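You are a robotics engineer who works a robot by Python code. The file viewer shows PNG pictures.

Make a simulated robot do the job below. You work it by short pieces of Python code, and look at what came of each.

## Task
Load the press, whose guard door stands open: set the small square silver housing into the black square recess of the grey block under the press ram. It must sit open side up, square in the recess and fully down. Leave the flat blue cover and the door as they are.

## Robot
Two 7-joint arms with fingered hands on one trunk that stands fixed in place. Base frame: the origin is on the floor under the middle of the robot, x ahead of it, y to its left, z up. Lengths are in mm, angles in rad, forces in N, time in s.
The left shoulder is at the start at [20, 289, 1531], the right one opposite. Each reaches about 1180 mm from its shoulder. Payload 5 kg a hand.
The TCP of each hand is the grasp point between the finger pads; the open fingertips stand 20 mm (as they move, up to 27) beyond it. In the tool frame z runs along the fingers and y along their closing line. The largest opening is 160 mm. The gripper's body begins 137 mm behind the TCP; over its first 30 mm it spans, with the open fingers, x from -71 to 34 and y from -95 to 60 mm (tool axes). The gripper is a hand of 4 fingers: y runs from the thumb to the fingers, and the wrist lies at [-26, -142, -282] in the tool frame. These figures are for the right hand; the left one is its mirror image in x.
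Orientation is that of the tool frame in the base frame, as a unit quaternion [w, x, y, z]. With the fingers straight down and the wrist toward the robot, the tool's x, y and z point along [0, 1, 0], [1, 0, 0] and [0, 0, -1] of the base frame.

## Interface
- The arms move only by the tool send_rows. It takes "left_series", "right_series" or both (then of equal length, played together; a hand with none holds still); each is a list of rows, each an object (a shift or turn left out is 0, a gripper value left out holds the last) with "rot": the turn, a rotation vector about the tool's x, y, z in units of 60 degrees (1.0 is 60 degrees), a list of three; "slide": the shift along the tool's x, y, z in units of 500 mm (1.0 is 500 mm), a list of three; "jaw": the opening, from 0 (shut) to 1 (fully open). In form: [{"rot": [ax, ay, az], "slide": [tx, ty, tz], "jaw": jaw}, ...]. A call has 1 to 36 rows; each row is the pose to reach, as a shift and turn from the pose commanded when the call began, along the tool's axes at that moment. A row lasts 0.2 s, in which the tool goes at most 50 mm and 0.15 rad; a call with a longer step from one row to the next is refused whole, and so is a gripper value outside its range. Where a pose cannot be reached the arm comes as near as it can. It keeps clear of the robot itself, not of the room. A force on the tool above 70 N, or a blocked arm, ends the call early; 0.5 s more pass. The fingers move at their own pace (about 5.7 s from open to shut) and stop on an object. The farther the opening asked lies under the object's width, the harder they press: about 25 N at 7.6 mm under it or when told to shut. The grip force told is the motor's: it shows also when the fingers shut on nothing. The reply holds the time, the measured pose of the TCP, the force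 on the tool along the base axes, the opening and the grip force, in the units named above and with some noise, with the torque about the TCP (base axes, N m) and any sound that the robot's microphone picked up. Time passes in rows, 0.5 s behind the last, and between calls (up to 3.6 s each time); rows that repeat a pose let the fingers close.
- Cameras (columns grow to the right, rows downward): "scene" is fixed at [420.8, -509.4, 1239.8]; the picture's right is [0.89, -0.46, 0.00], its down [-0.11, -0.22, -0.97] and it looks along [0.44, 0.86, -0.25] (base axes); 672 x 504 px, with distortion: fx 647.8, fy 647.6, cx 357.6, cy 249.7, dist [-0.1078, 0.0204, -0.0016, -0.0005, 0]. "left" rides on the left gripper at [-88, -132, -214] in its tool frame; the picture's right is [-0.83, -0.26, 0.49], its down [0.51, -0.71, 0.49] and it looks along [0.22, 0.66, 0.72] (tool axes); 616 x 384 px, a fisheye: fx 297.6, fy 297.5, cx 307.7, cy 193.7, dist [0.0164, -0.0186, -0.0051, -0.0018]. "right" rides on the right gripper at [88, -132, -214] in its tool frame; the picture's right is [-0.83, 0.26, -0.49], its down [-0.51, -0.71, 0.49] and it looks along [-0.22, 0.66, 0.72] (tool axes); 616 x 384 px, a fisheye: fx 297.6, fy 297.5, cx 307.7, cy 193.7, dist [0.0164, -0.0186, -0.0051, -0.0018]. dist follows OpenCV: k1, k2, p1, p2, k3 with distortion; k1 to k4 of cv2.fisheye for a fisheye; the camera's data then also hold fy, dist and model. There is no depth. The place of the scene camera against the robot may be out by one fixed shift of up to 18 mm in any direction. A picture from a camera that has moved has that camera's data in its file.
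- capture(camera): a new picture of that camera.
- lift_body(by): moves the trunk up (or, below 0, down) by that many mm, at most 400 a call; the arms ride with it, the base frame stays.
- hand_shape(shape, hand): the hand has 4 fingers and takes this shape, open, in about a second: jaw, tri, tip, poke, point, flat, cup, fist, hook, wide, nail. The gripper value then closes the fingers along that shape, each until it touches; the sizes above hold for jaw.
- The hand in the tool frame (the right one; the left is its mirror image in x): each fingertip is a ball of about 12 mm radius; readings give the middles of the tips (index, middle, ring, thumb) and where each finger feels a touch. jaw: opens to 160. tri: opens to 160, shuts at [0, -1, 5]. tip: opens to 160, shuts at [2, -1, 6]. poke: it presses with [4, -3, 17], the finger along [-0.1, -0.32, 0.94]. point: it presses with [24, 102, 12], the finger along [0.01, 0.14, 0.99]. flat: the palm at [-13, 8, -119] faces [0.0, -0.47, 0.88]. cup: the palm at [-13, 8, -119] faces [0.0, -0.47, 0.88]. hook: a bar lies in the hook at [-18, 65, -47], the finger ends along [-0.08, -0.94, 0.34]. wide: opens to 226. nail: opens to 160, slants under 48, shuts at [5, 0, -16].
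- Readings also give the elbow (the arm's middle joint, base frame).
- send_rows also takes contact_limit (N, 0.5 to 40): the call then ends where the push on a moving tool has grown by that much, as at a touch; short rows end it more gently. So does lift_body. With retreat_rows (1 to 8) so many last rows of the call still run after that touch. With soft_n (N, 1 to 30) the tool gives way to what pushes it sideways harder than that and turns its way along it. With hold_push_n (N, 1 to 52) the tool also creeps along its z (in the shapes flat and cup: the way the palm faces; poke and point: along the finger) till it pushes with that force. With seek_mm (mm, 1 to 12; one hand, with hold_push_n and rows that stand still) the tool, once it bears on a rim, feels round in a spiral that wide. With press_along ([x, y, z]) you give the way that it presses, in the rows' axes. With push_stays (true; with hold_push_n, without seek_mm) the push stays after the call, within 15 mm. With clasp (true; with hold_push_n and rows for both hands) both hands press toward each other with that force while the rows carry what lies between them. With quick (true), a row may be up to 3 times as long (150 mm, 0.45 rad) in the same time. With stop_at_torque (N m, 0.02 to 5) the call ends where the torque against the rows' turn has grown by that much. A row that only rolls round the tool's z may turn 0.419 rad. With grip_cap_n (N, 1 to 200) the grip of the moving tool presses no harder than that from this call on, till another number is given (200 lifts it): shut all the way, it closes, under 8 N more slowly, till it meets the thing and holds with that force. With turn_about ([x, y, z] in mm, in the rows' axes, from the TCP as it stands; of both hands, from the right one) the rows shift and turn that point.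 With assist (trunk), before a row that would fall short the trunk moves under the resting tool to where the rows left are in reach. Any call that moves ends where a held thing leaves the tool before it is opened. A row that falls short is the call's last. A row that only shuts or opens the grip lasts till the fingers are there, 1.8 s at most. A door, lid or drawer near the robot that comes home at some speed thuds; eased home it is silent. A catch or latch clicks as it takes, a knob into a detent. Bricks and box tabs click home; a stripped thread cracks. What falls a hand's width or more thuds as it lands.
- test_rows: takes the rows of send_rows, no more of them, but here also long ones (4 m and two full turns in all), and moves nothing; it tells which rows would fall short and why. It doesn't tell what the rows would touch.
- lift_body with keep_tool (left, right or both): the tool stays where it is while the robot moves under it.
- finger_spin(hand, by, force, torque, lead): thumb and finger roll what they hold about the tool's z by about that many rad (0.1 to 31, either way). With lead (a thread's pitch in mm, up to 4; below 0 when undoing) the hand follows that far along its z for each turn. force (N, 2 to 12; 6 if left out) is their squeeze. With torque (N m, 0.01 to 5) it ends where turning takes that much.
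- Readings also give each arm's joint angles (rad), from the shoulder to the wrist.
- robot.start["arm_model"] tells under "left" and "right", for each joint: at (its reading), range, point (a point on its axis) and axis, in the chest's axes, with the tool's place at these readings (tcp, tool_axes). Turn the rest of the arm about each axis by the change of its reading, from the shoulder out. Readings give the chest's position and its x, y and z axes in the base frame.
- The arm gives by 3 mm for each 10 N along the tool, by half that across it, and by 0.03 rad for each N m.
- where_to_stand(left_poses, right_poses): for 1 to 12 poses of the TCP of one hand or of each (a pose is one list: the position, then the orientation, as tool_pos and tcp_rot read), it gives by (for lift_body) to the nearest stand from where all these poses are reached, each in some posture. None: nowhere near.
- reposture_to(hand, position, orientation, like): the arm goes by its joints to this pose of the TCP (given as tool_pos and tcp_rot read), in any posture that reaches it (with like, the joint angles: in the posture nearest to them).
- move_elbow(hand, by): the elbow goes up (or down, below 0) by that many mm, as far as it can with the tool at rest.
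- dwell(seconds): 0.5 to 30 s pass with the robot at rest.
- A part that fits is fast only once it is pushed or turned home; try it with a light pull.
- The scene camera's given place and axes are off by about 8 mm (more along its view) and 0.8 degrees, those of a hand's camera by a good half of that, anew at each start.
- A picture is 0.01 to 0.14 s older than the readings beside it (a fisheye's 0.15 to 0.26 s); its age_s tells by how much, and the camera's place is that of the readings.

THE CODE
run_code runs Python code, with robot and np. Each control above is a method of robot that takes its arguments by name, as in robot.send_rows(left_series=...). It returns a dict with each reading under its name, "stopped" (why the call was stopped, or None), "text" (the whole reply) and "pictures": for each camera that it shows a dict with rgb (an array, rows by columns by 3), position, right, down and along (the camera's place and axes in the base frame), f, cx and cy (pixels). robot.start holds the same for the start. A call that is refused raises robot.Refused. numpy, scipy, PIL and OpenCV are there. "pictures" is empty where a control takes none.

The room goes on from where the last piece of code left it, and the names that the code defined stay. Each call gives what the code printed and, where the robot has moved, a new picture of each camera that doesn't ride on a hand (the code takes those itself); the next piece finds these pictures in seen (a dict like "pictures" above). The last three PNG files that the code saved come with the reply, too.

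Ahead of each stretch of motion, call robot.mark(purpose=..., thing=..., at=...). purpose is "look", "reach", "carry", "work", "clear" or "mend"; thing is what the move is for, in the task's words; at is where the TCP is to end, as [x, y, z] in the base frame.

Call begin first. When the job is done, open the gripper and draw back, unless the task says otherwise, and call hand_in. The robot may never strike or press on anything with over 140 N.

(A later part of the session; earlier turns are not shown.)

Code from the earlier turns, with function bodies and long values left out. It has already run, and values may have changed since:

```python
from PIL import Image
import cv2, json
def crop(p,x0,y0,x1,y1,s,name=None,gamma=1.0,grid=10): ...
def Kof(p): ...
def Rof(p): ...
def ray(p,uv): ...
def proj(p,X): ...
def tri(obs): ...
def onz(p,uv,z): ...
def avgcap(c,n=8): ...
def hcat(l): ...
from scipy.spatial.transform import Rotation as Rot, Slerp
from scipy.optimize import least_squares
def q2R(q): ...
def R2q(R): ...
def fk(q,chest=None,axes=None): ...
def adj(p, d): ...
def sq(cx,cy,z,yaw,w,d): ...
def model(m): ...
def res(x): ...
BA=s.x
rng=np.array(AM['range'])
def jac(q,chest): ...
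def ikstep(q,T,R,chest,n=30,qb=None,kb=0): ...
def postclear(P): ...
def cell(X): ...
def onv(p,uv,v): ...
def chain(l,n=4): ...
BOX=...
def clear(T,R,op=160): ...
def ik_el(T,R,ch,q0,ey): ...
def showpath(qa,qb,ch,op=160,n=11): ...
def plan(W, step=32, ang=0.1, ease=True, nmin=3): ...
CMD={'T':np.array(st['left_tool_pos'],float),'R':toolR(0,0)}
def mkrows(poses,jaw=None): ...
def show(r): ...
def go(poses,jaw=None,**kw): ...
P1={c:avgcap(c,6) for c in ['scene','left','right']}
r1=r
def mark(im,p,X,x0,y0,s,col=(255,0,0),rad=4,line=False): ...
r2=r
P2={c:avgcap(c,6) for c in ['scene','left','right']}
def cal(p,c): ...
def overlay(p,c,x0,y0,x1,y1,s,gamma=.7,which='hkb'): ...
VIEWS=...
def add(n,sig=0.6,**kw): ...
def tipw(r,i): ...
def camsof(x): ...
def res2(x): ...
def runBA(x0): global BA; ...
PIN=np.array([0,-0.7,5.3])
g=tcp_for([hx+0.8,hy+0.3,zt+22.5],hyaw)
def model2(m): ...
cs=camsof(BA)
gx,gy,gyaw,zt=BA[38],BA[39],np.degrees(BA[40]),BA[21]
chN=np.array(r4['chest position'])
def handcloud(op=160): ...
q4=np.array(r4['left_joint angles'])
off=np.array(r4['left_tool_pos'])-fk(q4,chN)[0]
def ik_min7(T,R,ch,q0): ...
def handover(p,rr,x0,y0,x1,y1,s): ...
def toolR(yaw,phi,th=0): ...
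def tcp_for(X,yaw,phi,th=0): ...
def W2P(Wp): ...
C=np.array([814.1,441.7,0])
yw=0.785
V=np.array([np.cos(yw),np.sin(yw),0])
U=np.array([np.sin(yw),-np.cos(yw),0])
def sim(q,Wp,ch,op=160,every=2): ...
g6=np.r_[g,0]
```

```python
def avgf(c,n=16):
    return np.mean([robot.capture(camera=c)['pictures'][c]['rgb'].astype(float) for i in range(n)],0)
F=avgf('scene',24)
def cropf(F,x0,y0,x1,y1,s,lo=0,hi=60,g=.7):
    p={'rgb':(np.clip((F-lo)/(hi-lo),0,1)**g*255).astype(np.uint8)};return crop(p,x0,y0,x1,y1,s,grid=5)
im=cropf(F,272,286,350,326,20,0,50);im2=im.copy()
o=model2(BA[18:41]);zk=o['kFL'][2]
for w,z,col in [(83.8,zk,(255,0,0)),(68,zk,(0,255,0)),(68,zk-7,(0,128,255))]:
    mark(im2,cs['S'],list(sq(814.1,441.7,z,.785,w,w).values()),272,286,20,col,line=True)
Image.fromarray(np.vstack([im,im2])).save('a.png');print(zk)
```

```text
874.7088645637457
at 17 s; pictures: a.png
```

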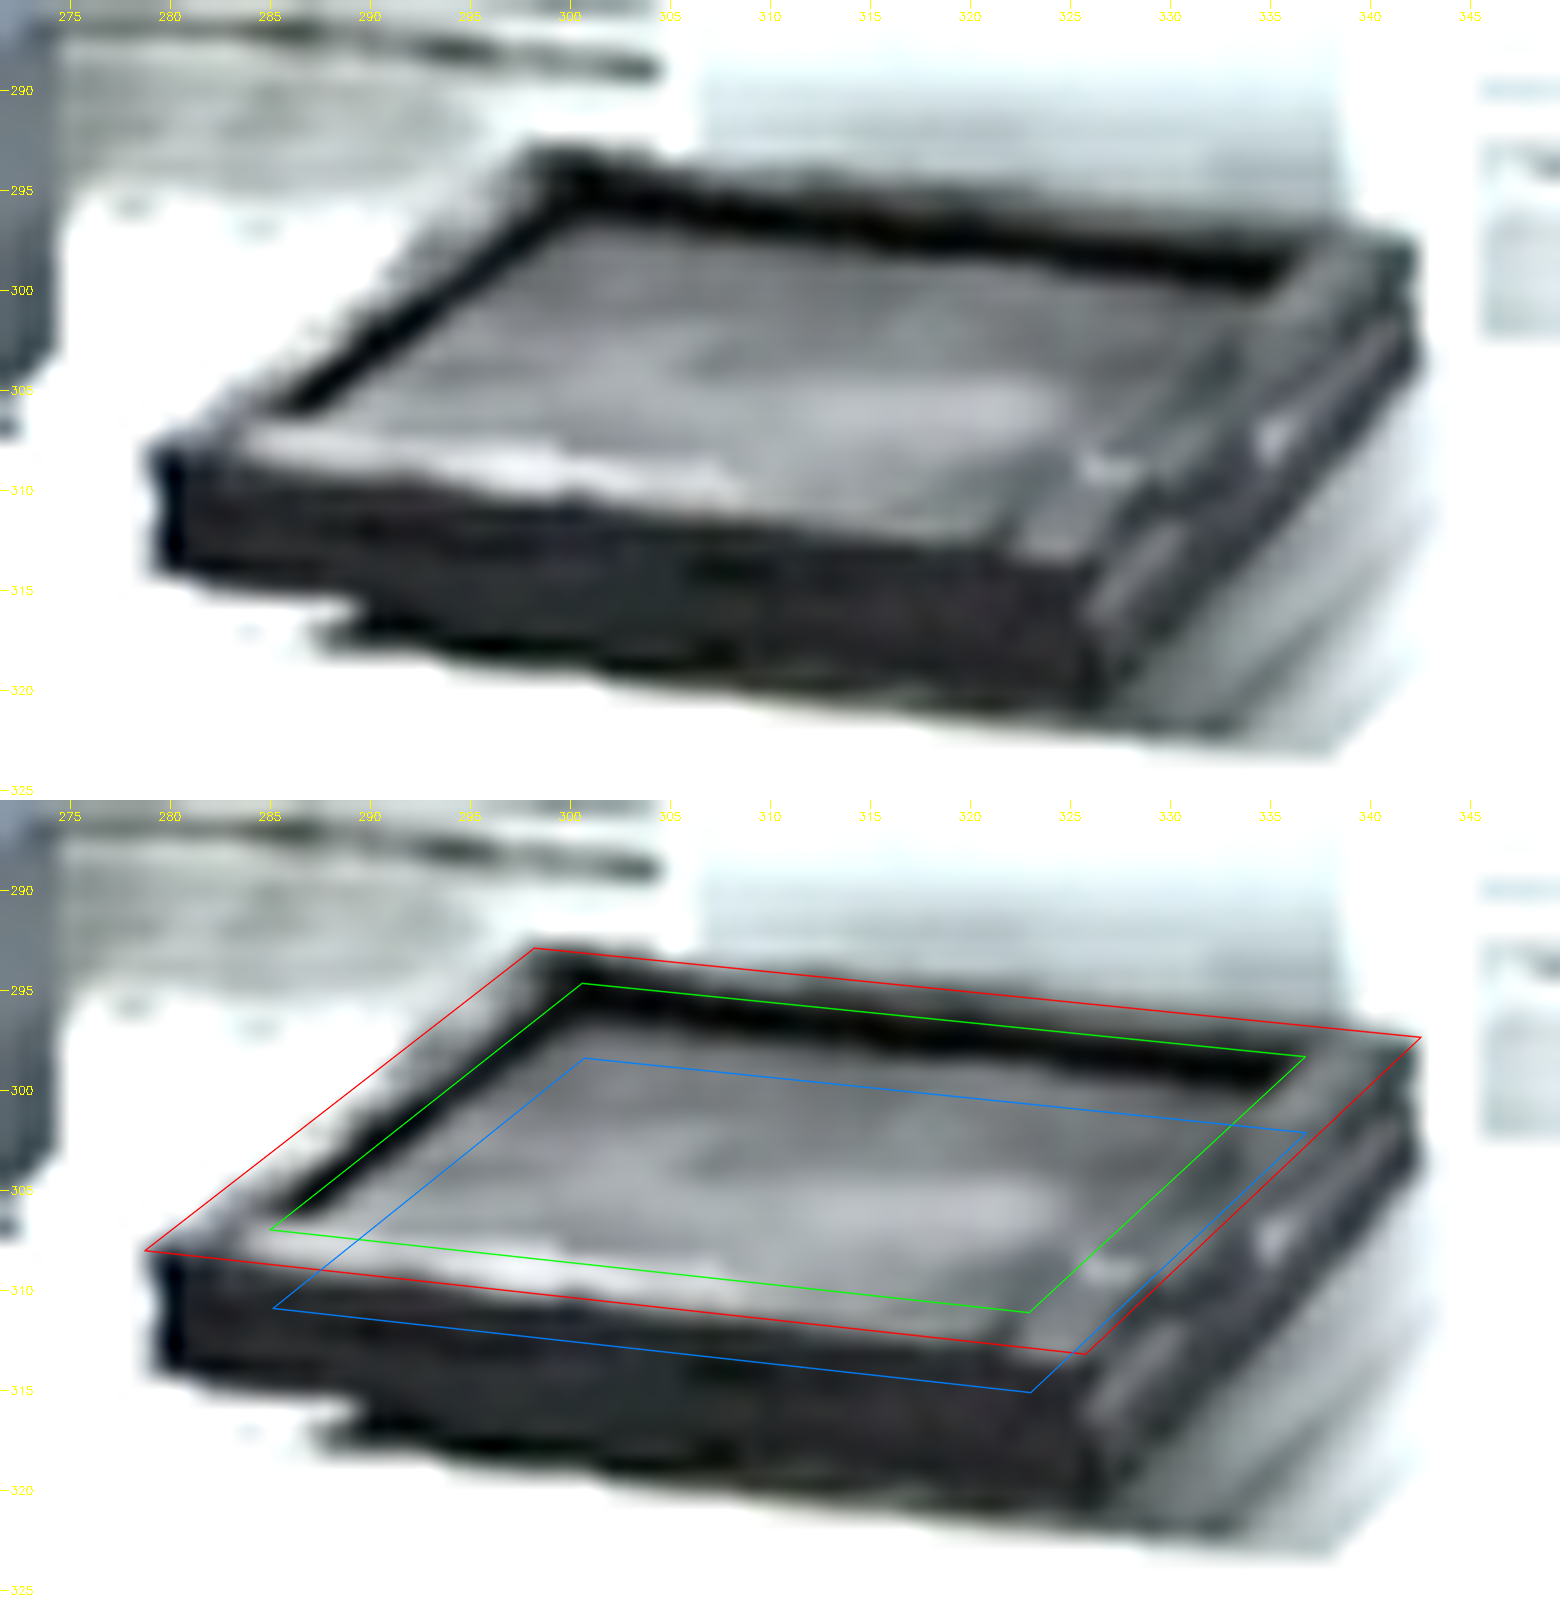

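```python
PHI,TH=50,3.2
gg=tcp_for([gx,gy,zt+22],gyaw,PHI,TH)
fw=np.array([np.sin(np.radians(gyaw)),-np.cos(np.radians(gyaw)),0])
mid=tcp_for(np.array([gx,gy,zt+23])-48*fw-2*toolR(gyaw,0)[:,1],25.3,46,2.2)
Wp=plan([g6,mid,gg],step=14)
t=robot.test_rows(left_series=mkrows(W2P(Wp)))['text'];print(t)
if t.startswith('every'):
    robot.mark(purpose='mend',thing='small square silver housing',at=gg[:3].tolist())
    r=go(W2P(Wp),jaw=np.linspace(.54,.51,len(Wp)),contact_limit=5);r5=r
    P5={c:avgcap(c,6) for c in ['scene','left','right']}
    def ovg(p,c,x0,y0,x1,y1,s):
        im=crop(p,x0,y0,x1,y1,s,gamma=.7);mark(im,cal(p,c),[o['g'+k+z] for k in ['FL','FR','BR','BL'] for z in ['','0']],x0,y0,s,rad=2);return im
    Image.fromarray(hcat([ovg(P5['left'],'left',230,180,390,345,6),ovg(P5['right'],'right',260,0,360,70,8)])).save('a.png')
    print(tipw(r,0),tipw(r,3),(tipw(r,0)+tipw(r,3))/2-[gx,gy,zt])
```

```text
every row is in reach
left fingertips at the last pose, as now bent (base frame): [[1139.0, 92.0, 834.0], [1051.0, 128.0, 869.0], [1034.0, 152.0, 855.0], [1038.0, 43.0, 828.0]]
stopped: None
t: 22.0
left_tool_pos: [1088.0, 70.6, 832.8]
left_tcp_rot: [0.365, 0.493, 0.762, -0.209]
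left_contact_force: [0.0, 0.5, 0.4]
left_moment: [0.04, -0.01, -0.01]
left_opening: 82.1
left_grasp_force: 0.0
left_shape: tip
left_fingertips: [[0.3, 53.2, 7.0], [16.6, -5.6, -74.2], [45.6, -10.8, -85.6], [0.0, -55.2, 5.2]]
left_joint angles: [1.44, -0.143, -0.386, 0.321, -1.51, 0.288, 2.829]
left_elbow: [453.0, 237.2, 1139.6]
left joints allow a turn about the tool's z of: [0.0, 0.0]
trunk travel left (down, up): [-232.0, 458.0]
chest position: [12.1, -0.5, 1229.1]
cmd [1088.109   71.771  833.111] err [-0.109 -1.171 -0.311] [-0.001  0.015 -0.013]
[1138.434   88.744  830.246] [1039.954   43.51   827.156] [-0.24  -1.772 21.031]
at 22 s; pictures: scene, a.png
```

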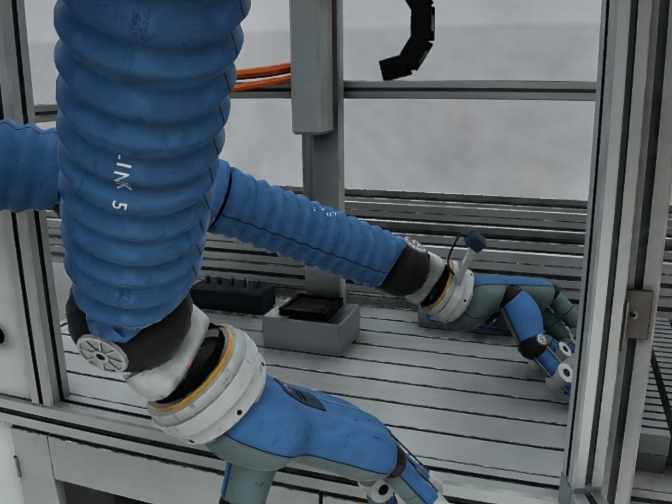

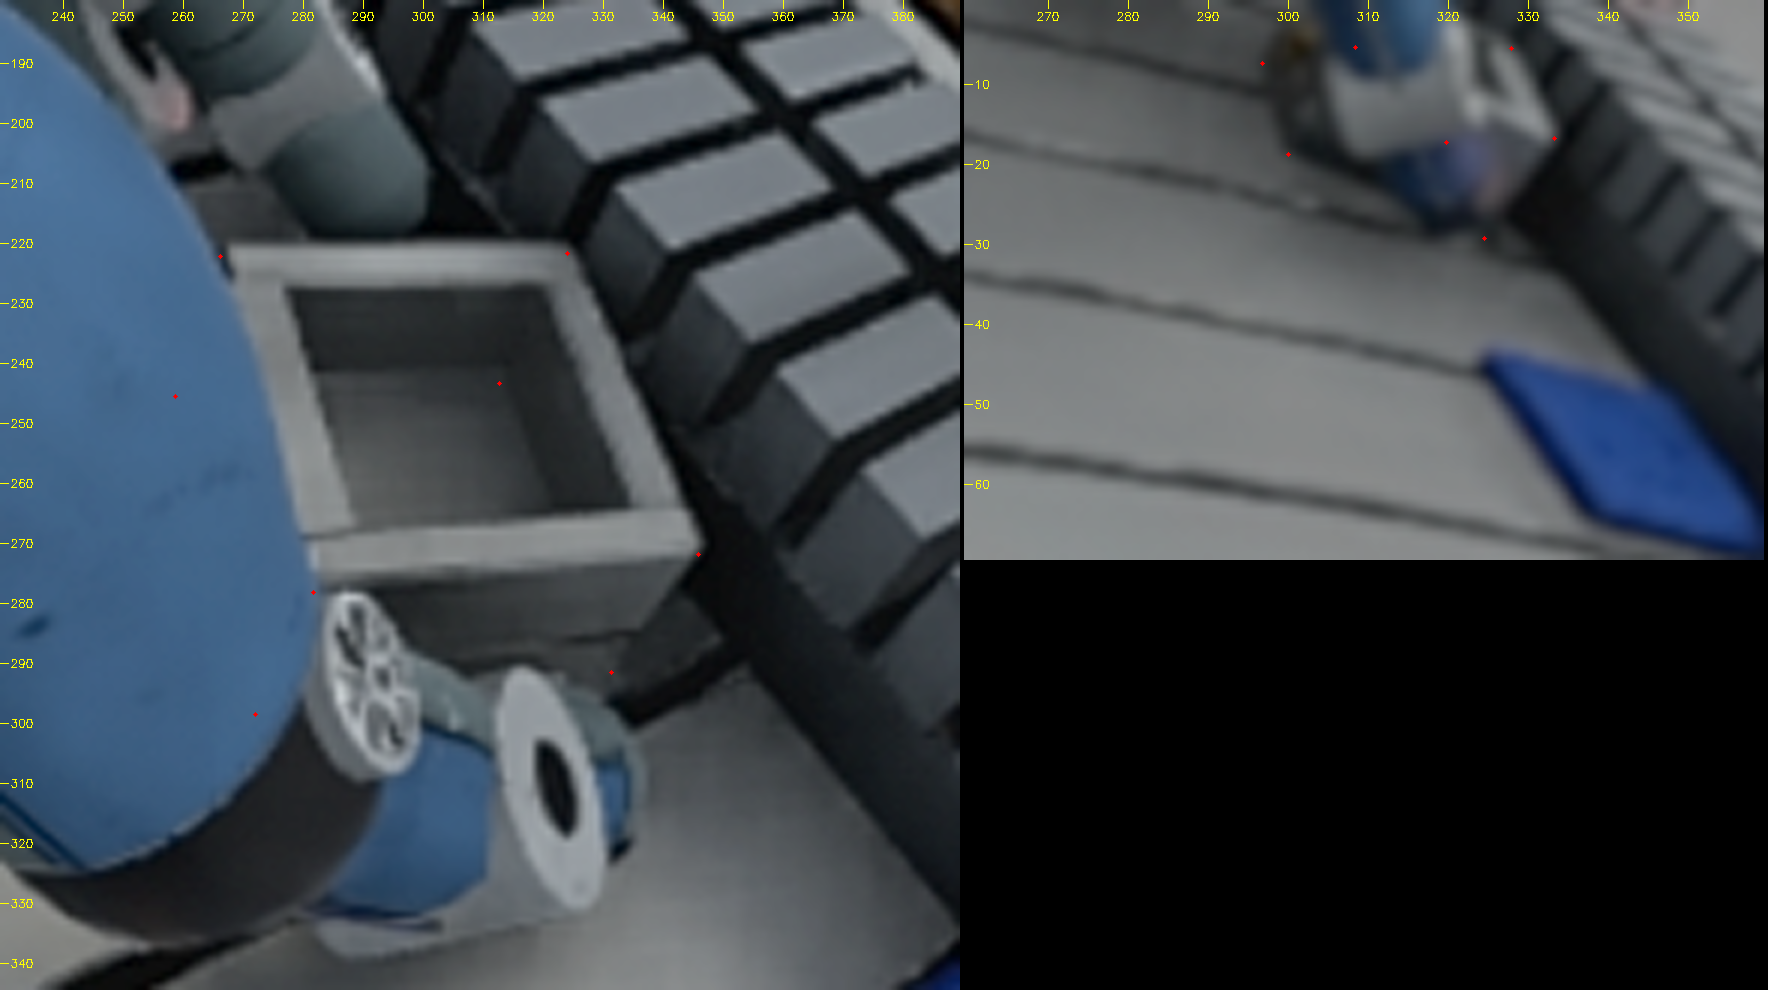

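```python
g7=gg+[0,1,2,0,0,0]
robot.mark(purpose='reach',thing='small square silver housing',at=g7[:3].tolist())
Wp=np.array([gg+(g7-gg)*min(1,(i+1)/2) for i in range(7)])
r=go(W2P(Wp),jaw=np.linspace(.48,.29,7),grip_cap_n=20);r6=r
P6={c:avgcap(c,6) for c in ['left','right']}
Image.fromarray(hcat([ovg(P6['left'],'left',230,180,390,345,6),ovg(P6['right'],'right',260,0,360,70,8)])).save('a.png')
print(tipw(r,0),tipw(r,3),(tipw(r,0)+tipw(r,3))/2-[gx,gy,zt])
```

```text
stopped: None
t: 24.2
left_tool_pos: [1090.1, 73.3, 834.5]
left_tcp_rot: [0.365, 0.493, 0.762, -0.207]
left_contact_force: [-0.4, 0.5, -1.1]
left_mean force: [0.03, 0.0, 0.01]
left_moment: [-0.01, -0.02, 0.01]
left_opening: 55.3
left_grasp_force: 20.2
left_shape: tip
left_fingertips: [[-1.1, 39.5, 6.2], [16.8, -3.7, -90.7], [45.5, -6.4, -103.5], [-0.4, -41.2, 4.5]]
left_touch: [[-1.8, 30.6, 5.8], -, -, [0.1, -30.0, 4.3]]
left_joint angles: [1.44, -0.141, -0.387, 0.319, -1.515, 0.288, 2.838]
left_elbow: [454.6, 239.0, 1140.4]
left joints allow a turn about the tool's z of: [0.0, 0.0]
trunk travel left (down, up): [-232.0, 458.0]
chest position: [12.1, -0.5, 1229.1]
cmd [1088.109   72.771  835.111] err [ 1.991  0.529 -0.611] [ 0.002  0.013 -0.011]
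[1128.211   85.36   833.075] [1054.595   52.384  830.059] [ 1.969  0.972 23.897]
at 24 s; pictures: scene, a.png
```

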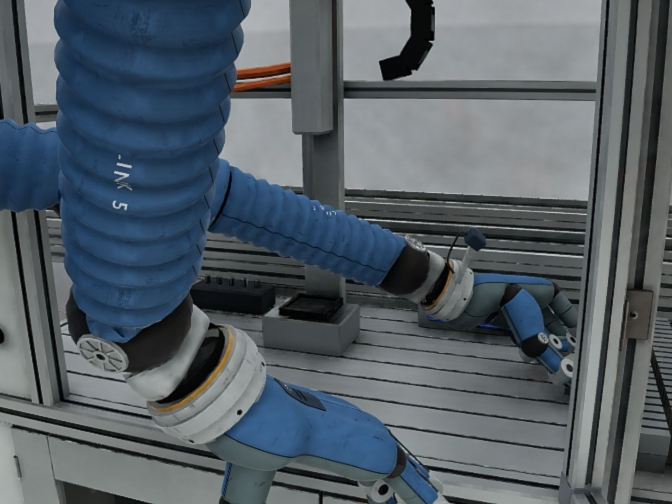

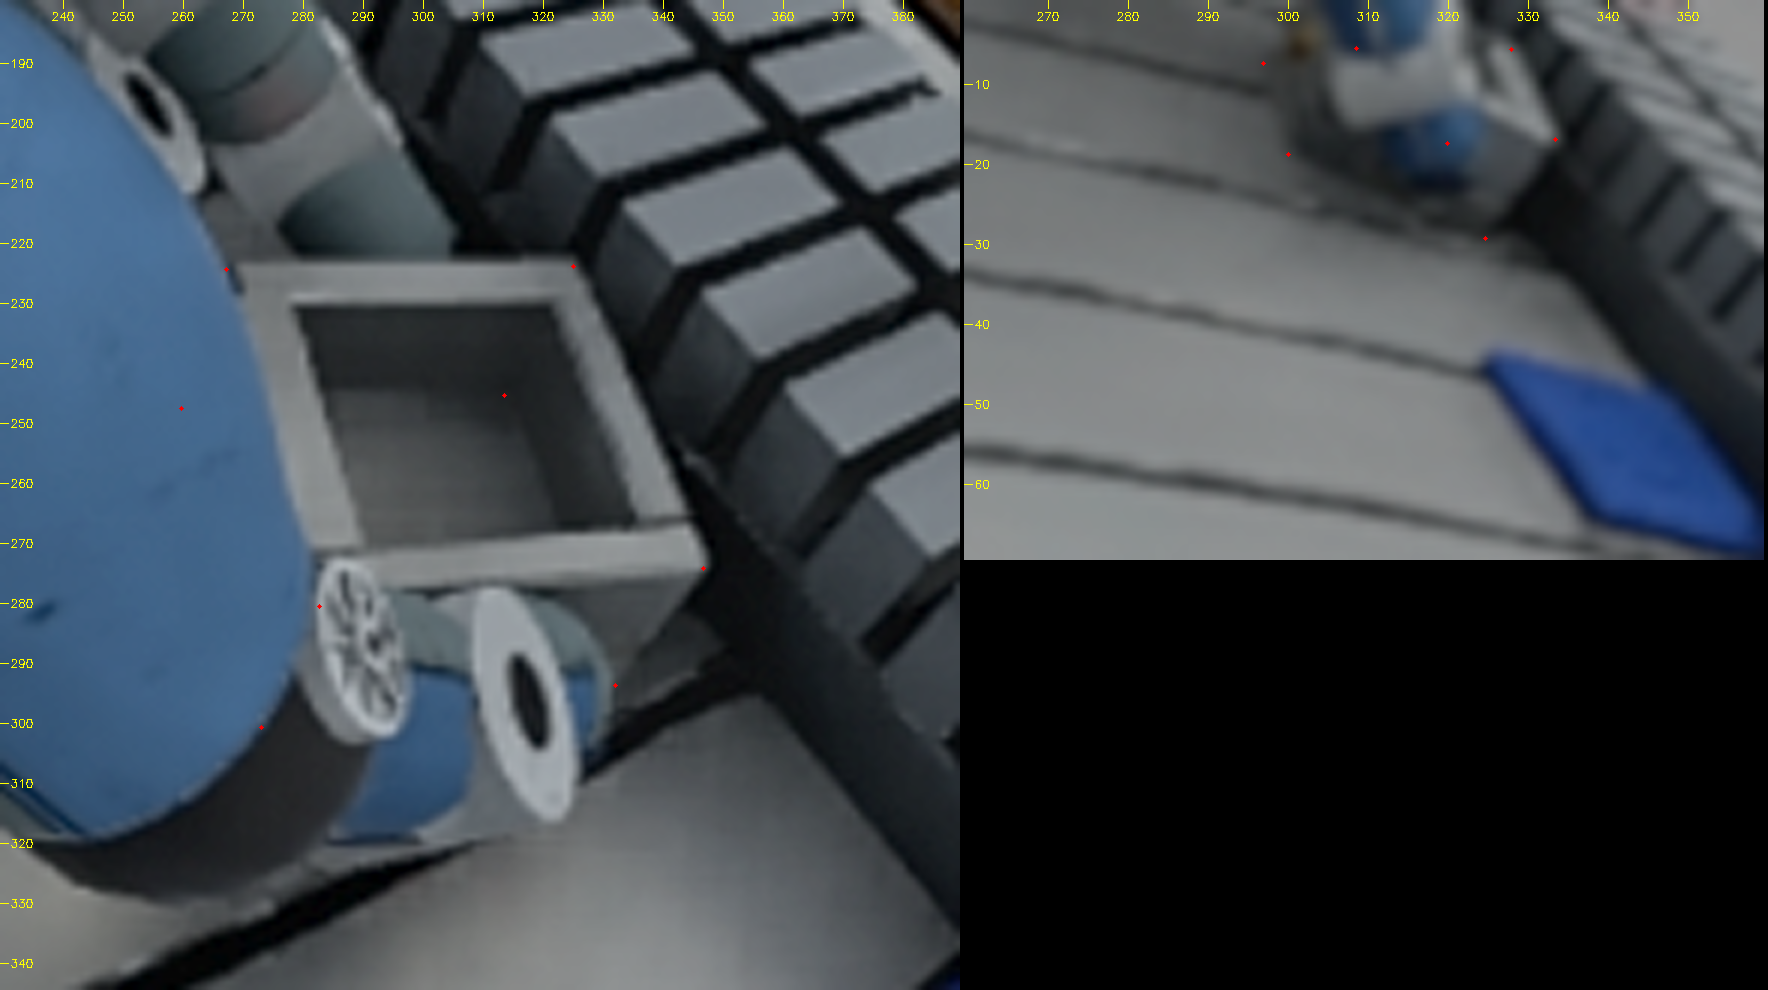

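```python
PHI,TH=50.4,2.5
q6=np.array(r6['left_joint angles']);chN=np.array(r6['chest position'])
P_=np.array([gx,gy,zt+24])
prep=tcp_for(C-80*V+[0,0,917],134.4,PHI,TH)
def mk(m1,m2):
    return plan([g7,tcp_for(P_+[-9,6,24],26,50,3.2),tcp_for(P_+[-52,32,62],31,50,3),tcp_for(m1,66,PHI,TH),tcp_for(m2,113,PHI,TH),prep],step=26,ang=0.088)
Wc=mk([880,195,915],[772,315,918]);print(len(Wc))
qe=sim(q6,Wc,chN+off,56)
print(robot.test_rows(left_series=mkrows(W2P(Wc)))['text'])
fin=tcp_for(C+[0,0,893],134.4,PHI,TH)
sim(qe,plan([prep,tcp_for(C+[0,0,912],134.4,PHI,TH),fin]),chN+off,56)
```

```text
27
0 [1086.   74.  844.   26.   50.    3.] [ 1.53 -0.15 -0.24  0.49 -1.32  0.26  2.5 ] el [ 472.  233. 1170.] post 137 [(17, 'duct'), (19, 'table')] 
2 [1064.   86.  878.   27.   50.    3.] [ 1.71 -0.16 -0.19  0.8  -0.93  0.31  2.07] el [ 473.  225. 1251.] post 143 [(43, 'duct'), (53, 'table')] 
4 [1026.  109.  900.   32.   50.    3.] [ 1.86 -0.27 -0.3   1.12 -0.53  0.41  1.86] el [ 455.  180. 1313.] post 179 [(75, 'table'), (94, 'duct')] 
6 [982. 133. 908.  40.  50.   3.] [ 1.95 -0.4  -0.37  1.37 -0.23  0.47  1.78] el [ 429.  127. 1346.] post 222 [(83, 'table'), (132, 'block')] 
8 [935. 159. 914.  51.  50.   3.] [ 2.07 -0.4  -0.22  1.58  0.22  0.49  1.39] el [ 410.  122. 1391.] post 230 [(89, 'table'), (101, 'block')] ERR
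10 [892. 185. 918.  61.  50.   3.] [ 2.15 -0.4  -0.1   1.71  0.63  0.56  1.09] el [ 395.  118. 1418.] post 237 [(92, 'table'), (95, 'block')] 
12 [861. 210. 919.  71.  50.   2.] [ 2.19 -0.4  -0.03  1.77  0.94  0.63  0.91] el [ 386.  116. 1431.] post 241 [(87, 'block'), (93, 'table')] 
14 [833. 233. 920.  81.  50.   2.] [ 2.21 -0.4   0.03  1.79  1.21  0.71  0.78] el [ 381.  114. 1438.] post 244 [(89, 'block'), (94, 'table')] 
16 [807. 256. 921.  90.  50.   2.] [ 2.21 -0.4   0.08  1.79  1.44  0.8   0.68] el [ 380.  113. 1439.] post 245 [(71, 'block'), (85, 'nest')] 
18 [786. 280. 921. 100.  50.   2.] [ 2.2  -0.39  0.1   1.75  1.65  0.89  0.6 ] el [ 383.  116. 1436.] post 242 [(67, 'block'), (70, 'nest')] 
20 [771. 305. 921. 110.  50.   2.] [ 2.17 -0.36  0.12  1.68  1.81  1.    0.54] el [ 392.  126. 1429.] post 232 [(66, 'block'), (66, 'nest')] 
22 [762. 334. 921. 120.  50.   2.] [ 2.13 -0.33  0.12  1.59  1.94  1.11  0.49] el [ 406.  142. 1417.] post 217 [(60, 'nest'), (61, 'block')] 
24 [756. 365. 921. 129.  50.   2.] [ 2.08 -0.28  0.1   1.48  2.05  1.23  0.46] el [ 421.  162. 1400.] post 199 [(51, 'nest'), (55, 'block')] 
26 [754. 383. 920. 134.  50.   2.] [ 2.05 -0.26  0.09  1.41  2.1   1.29  0.44] el [ 430.  174. 1389.] post 189 [(45, 'nest'), (50, 'block')] 
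every row is in reach
left fingertips at the last pose, as now bent (base frame): [[729.0, 414.0, 920.0], [700.0, 322.0, 967.0], [682.0, 301.0, 952.0], [784.0, 355.0, 917.0]]
0 [765. 393. 920. 134.  50.   2.] [ 2.03 -0.24  0.08  1.38  2.09  1.29  0.42] el [ 434.  181. 1384.] post 183 [(36, 'nest'), (44, 'block')] 
2 [802. 430. 919. 134.  50.   2.] [ 1.98 -0.19  0.04  1.26  2.06  1.28  0.34] el [ 447.  205. 1362.] post 161 [(28, 'nest'), (41, 'block')] 
4 [811. 439. 907. 134.  50.   2.] [ 1.94 -0.17  0.03  1.22  2.06  1.28  0.32] el [ 453.  211. 1348.] post 156 [(16, 'nest'), (29, 'block')] 
5 [811. 439. 896. 134.  50.   2.] [ 1.92 -0.17  0.03  1.2   2.05  1.28  0.33] el [ 455.  211. 1340.] post 156 [(5, 'nest'), (19, 'block')]
at 24 s; pictures: scene
```

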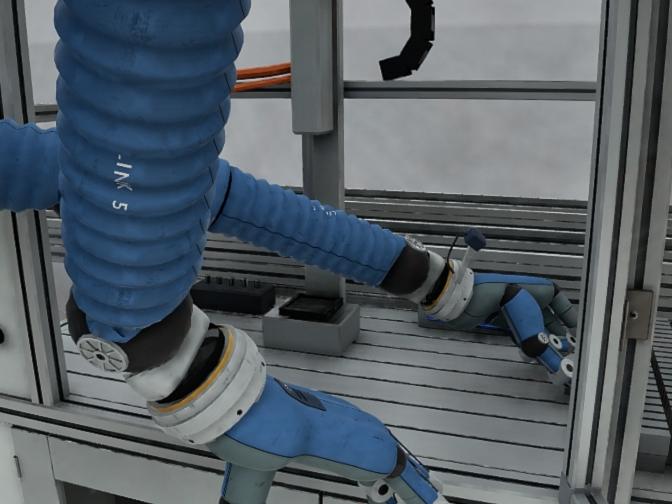

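```python
robot.mark(purpose='carry',thing='small square silver housing',at=fin[:3].tolist())
r=go(W2P(Wc));r7=r
P7={c:avgcap(c,10) for c in ['scene','left','right']}
crop(P7['left'],0,0,616,384,2.5,'a.png',grid=50,gamma=.8)
Image.fromarray(hcat([overlay(P7['left'],'left',255,195,425,330,7,gamma=.55,which='kb')])).save('b.png')
Image.fromarray(hcat([overlay(P7['scene'],'scene',245,260,365,345,10,gamma=.6,which='kb')])).save('c.png')
```

```text
stopped: None
t: 30.9
left_tool_pos: [753.1, 382.1, 922.5]
left_tcp_rot: [0.388, -0.333, 0.841, 0.177]
left_contact_force: [0.5, 0.7, -1.1]
left_moment: [0.01, 0.03, 0.02]
left_opening: 55.1
left_grasp_force: 20.5
left_shape: tip
left_fingertips: [[-1.1, 39.5, 6.2], [16.8, -3.7, -90.7], [45.5, -6.4, -103.5], [-0.4, -41.2, 4.5]]
left_touch: [[-0.3, 29.6, 6.3], -, -, [0.2, -29.6, 3.9]]
left_joint angles: [2.021, -0.112, 0.272, 1.414, 1.902, 1.422, 0.52]
left_elbow: [432.8, 231.5, 1393.5]
left joints allow a turn about the tool's z of: [3.84, -3.142]
trunk travel left (down, up): [-232.0, 458.0]
chest position: [10.6, 0.2, 1230.4]
cmd [754.205 382.691 920.406] err [-1.105 -0.591  2.094] [-0.002 -0.004 -0.002]
at 31 s; pictures: scene, a.png, b.png, c.png
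```

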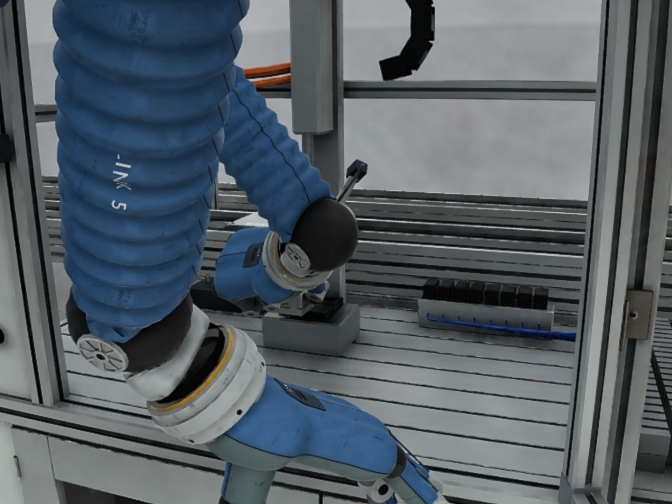

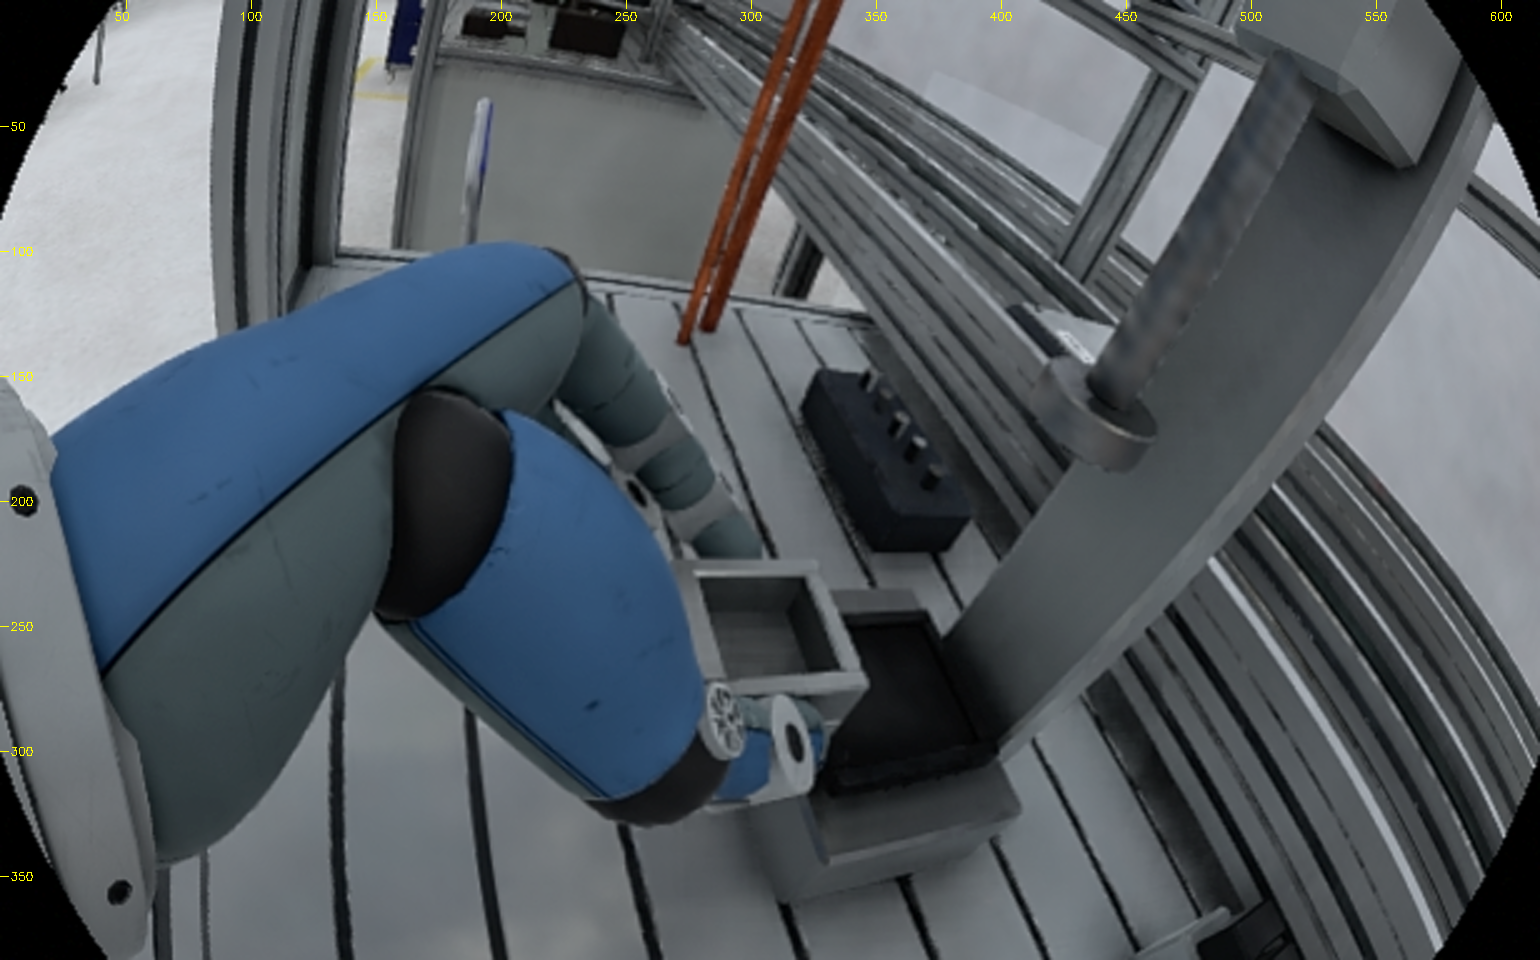

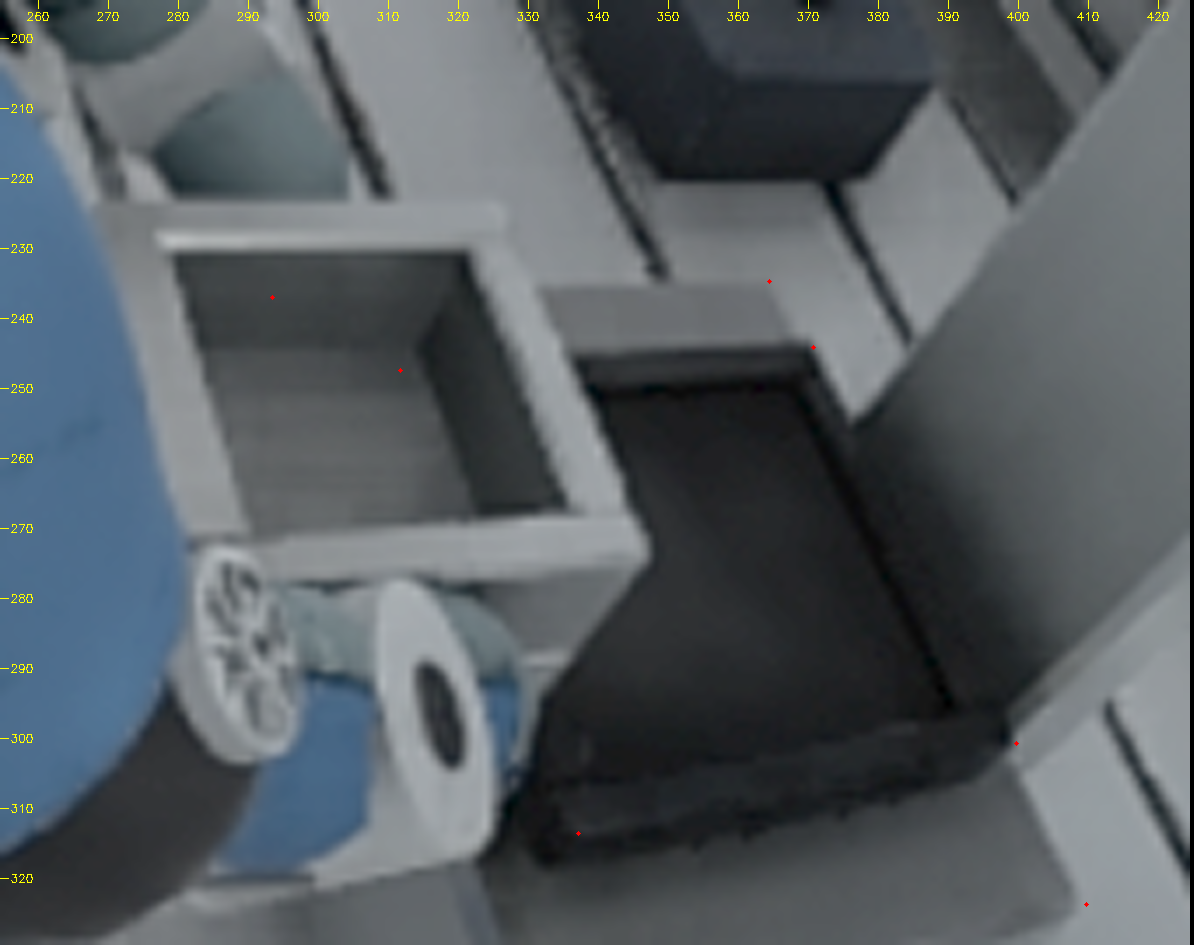

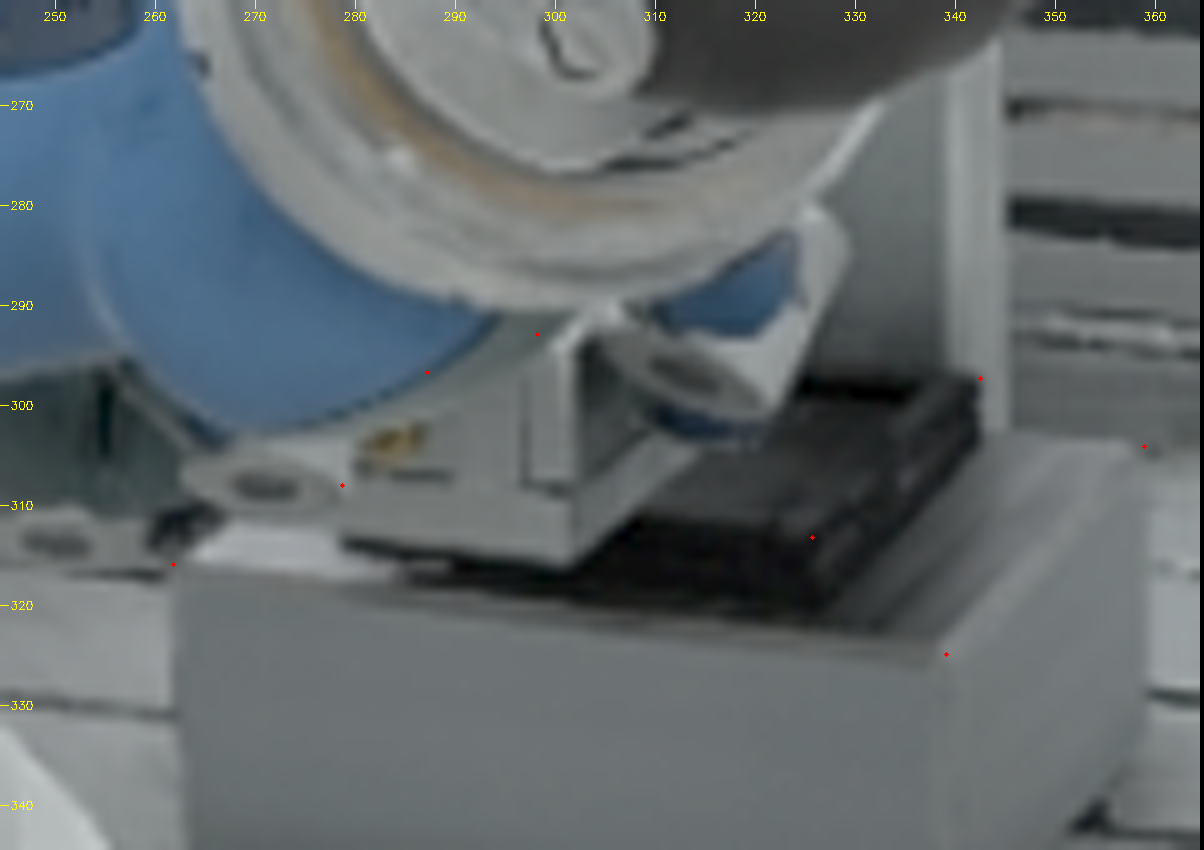

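```python
VIEWS['L7']=('left',P7['left']);VIEWS['L5']=('left',P5['left'])
add('L7',kBL=(370.5,243.7),kBR=(399,301),bBL=(364.5,235),bBR=(409,324));add('L7',1.0,kFR=(335.5,313.5),bFR=(330.7,344.9),bFR0=(313.5,361))
add('L5',gBL=(266.5,220.3),gBR=(324.7,220),gFR=(346.8,271.3))
runBA(BA);cs=camsof(BA);o=model2(BA[18:41])
hw,hh=BA[30],BA[31]
def boxpts(x,iw):
    R=Rot.from_rotvec(x[3:6]).as_matrix();d={}
    for suf,z,w in [('',hh,hw),('0',0,hw),('i',hh,iw)]:
        for k,v in sq(0,0,z,BA[20],w,w).items(): d[k+suf]=R@v+x[:3]
    return d
def fitbox(obs,x0):
    def f(x):
        d=boxpts(x,x[6]);return np.r_[np.concatenate([(proj(p,d[k])-uv)/sg for p,k,uv,sg in obs]),x[3:5]/0.02]
    s=least_squares(f,np.r_[x0,0,0,0,43],x_scale='jac');print('res',s.fun.round(1));print('sd',np.sqrt(np.diag(np.linalg.inv(s.jac.T@s.jac))));return s.x
pl=cs['L7']
xb=fitbox([(pl,'FL',(267.7,223.3),.6),(pl,'BL',(326.3,223.5),.5),(pl,'BR',(347.7,274.3),.5),(pl,'FLi',(279,230.7),.6),(pl,'BLi',(321.3,230.3),.5),(pl,'BRi',(336,267.5),.5),(pl,'FRi',(290,270.7),.5),(cs['S'],'FR0',(302,316.5),.6),(cs['S'],'BR0',(314,305),.8)],[757,385,894])
print(xb,np.degrees(xb[3:6]))
C=np.array([BA[18],BA[19],0]);print('cell',cell(xb[:3]),'rim',o['kFL'][2])
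Tm=P7['left']['position']-q2R(r7['left_tcp_rot'])@[-88,-132,-214];print(Tm,r7['left_tool_pos'],CMD['T'])
F=avgf('left',16);im=cropf(F,320,235,410,325,11,0,45)
for w,z,col in [(BA[25],o['kFL'][2],(255,0,0)),(68,o['kFL'][2],(0,255,0))]:
    mark(im,pl,list(sq(C[0],C[1],z,BA[20],w,w).values()),320,235,11,col,rad=2)
Image.fromarray(im).save('a.png')
```

```text
65.12997764184969 324
[[ -5.714   5.098 -20.588  -0.002   0.      0.004]
 [  3.628   1.673   2.489  -0.008   0.005   0.002]
 [  3.9     2.689   2.158  -0.003   0.007   0.003]]
cx 813.918±0.584; cy 441.424±0.689; yaw 0.784±0.003; zt 807.983±1.153; bw 137.070±0.551; bd 105.051±0.688; bh 53.480±0.675; kw 83.887±0.457; kh 13.394±0.488; hx 1039.190±0.804; hy 148.001±0.584; hyaw 0.417±0.007; hw 58.437±0.326; hh 34.196±0.470; rz 1029.981±1.132; ccx 994.800±0.912; ccy -29.043±0.768; cyaw 0.750±0.006; cw 58.642±0.410; ch 4.739±1.052
[('S', [-0.3, -1.0]), ('S', [-1.0, -0.7]), ('S', [0.4, 0.9]), ('S', [-0.6, 0.8]), ('S', [0.3, 0.0]), ('S', [1.0, -1.1]), ('S', [1.1, 2.5]), ('L2', [0.3, 1.2]), ('S', [-0.2, -0.6]), ('S', [0.3, 0.3]), ('L3', [-0.3, -0.0])]
res [ 1.6  0.9 -0.7  0.5 -1.8 -0.1 -0.2 -0.1 -0.2 -0.4 -0.1 -0.1  0.9  0.5 -1.5 -1.1  1.6 -2.   1.   0.2]
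sd [0.344 0.858 0.834 0.01  0.01  0.007 0.453]
[756.655 387.874 892.89    0.02    0.004  -0.01   42.512] [ 1.138  0.213 -0.55 ]
cell [ -2.595 -78.358 892.89 ] rim 874.8576147188162
[751.978 381.56  921.526] [753.1, 382.1, 922.5] [754.205 382.691 920.406]
at 31 s; pictures: a.png
```

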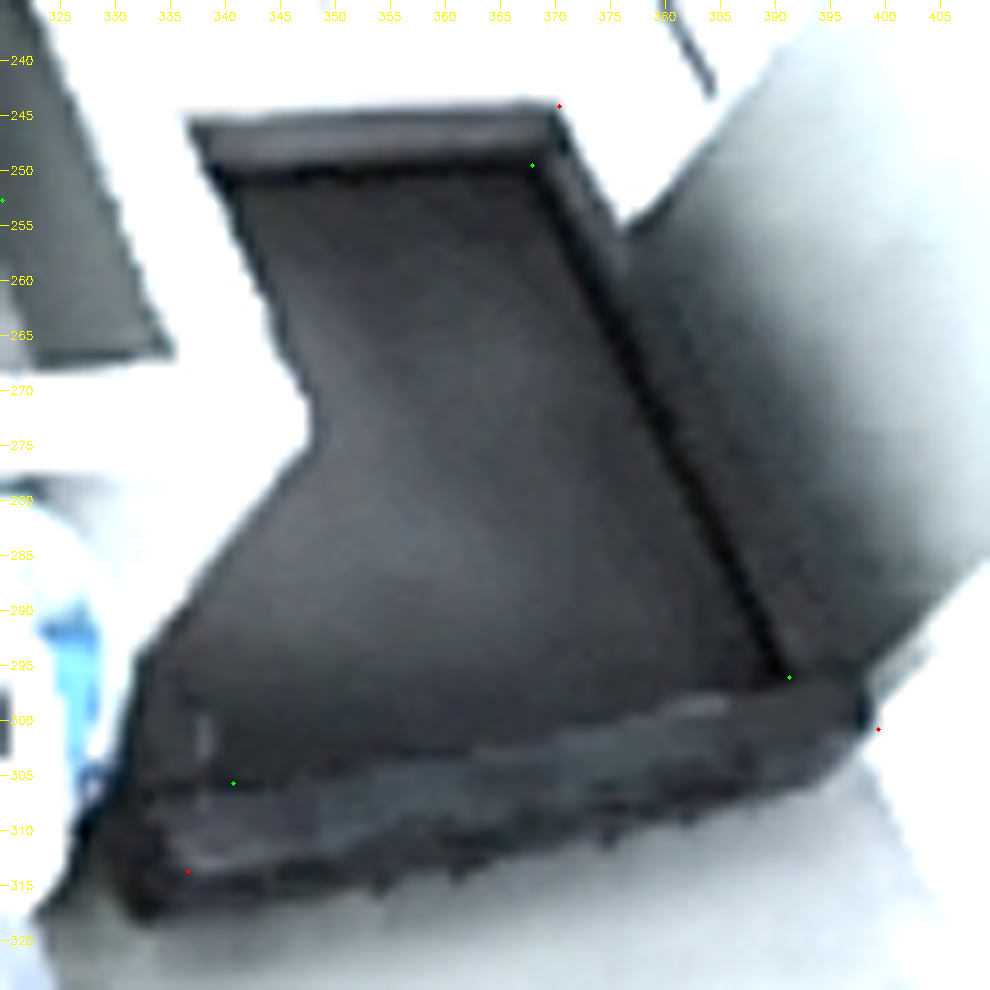

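```python
Pp=prep[:3]+toolR(*prep[3:])@PIN
Pc=Pp+2.3*U+78.3*V
YW=134.9
over=tcp_for(Pc+[0,0,-11],YW,PHI,TH)
robot.mark(purpose='carry',thing='small square silver housing',at=(over[:3]+[0,0,-11]).tolist())
Wp=plan([prep,tcp_for(Pc-14*V+[0,0,-4],YW,PHI,TH),over],step=15)
print([clear(w[:3],toolR(*w[3:]),56) for w in Wp[-3:]])
r=go(W2P(Wp));r8=r
P8={c:avgcap(c,10) for c in ['scene','left']}
def ovb(p,c,x0,y0,x1,y1,s,z):
    im=overlay(p,c,x0,y0,x1,y1,s,gamma=.55,which='k');d=boxpts(np.r_[C[:2],z,0,0,0],42.5)
    mark(im,cal(p,c),list(d.values()),x0,y0,s,(0,255,0),rad=2);return im
Image.fromarray(hcat([ovb(P8['left'],'left',255,205,365,325,8,882),ovb(P8['scene'],'scene',265,265,355,335,10,882)])).save('a.png')
```

```text
[[(25, 'nest'), (38, 'block'), (56, 'col')], [(21, 'nest'), (34, 'block'), (48, 'col')], [(18, 'nest'), (32, 'block'), (44, 'col')]]
stopped: None
t: 33.1
left_tool_pos: [810.1, 437.6, 910.4]
left_tcp_rot: [0.387, -0.336, 0.84, 0.18]
left_contact_force: [-0.1, 0.5, -2.4]
left_moment: [-0.02, 0.0, -0.02]
left_opening: 55.1
left_grasp_force: 19.9
left_shape: tip
left_fingertips: [[-1.1, 39.5, 6.2], [16.8, -3.7, -90.7], [45.5, -6.4, -103.5], [-0.4, -41.2, 4.5]]
left_touch: [[-0.3, 30.2, 5.3], -, -, [-0.2, -30.2, 3.4]]
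left_joint angles: [1.923, -0.051, 0.227, 1.211, 1.859, 1.41, 0.386]
left_elbow: [448.2, 260.6, 1353.8]
left joints allow a turn about the tool's z of: [5.236, -3.142]
trunk travel left (down, up): [-232.0, 458.0]
chest position: [11.0, 0.7, 1230.4]
cmd [811.241 436.38  909.406] err [-1.141  1.22   0.994] [-0.    -0.002 -0.003]
at 33 s; pictures: scene, a.png
```

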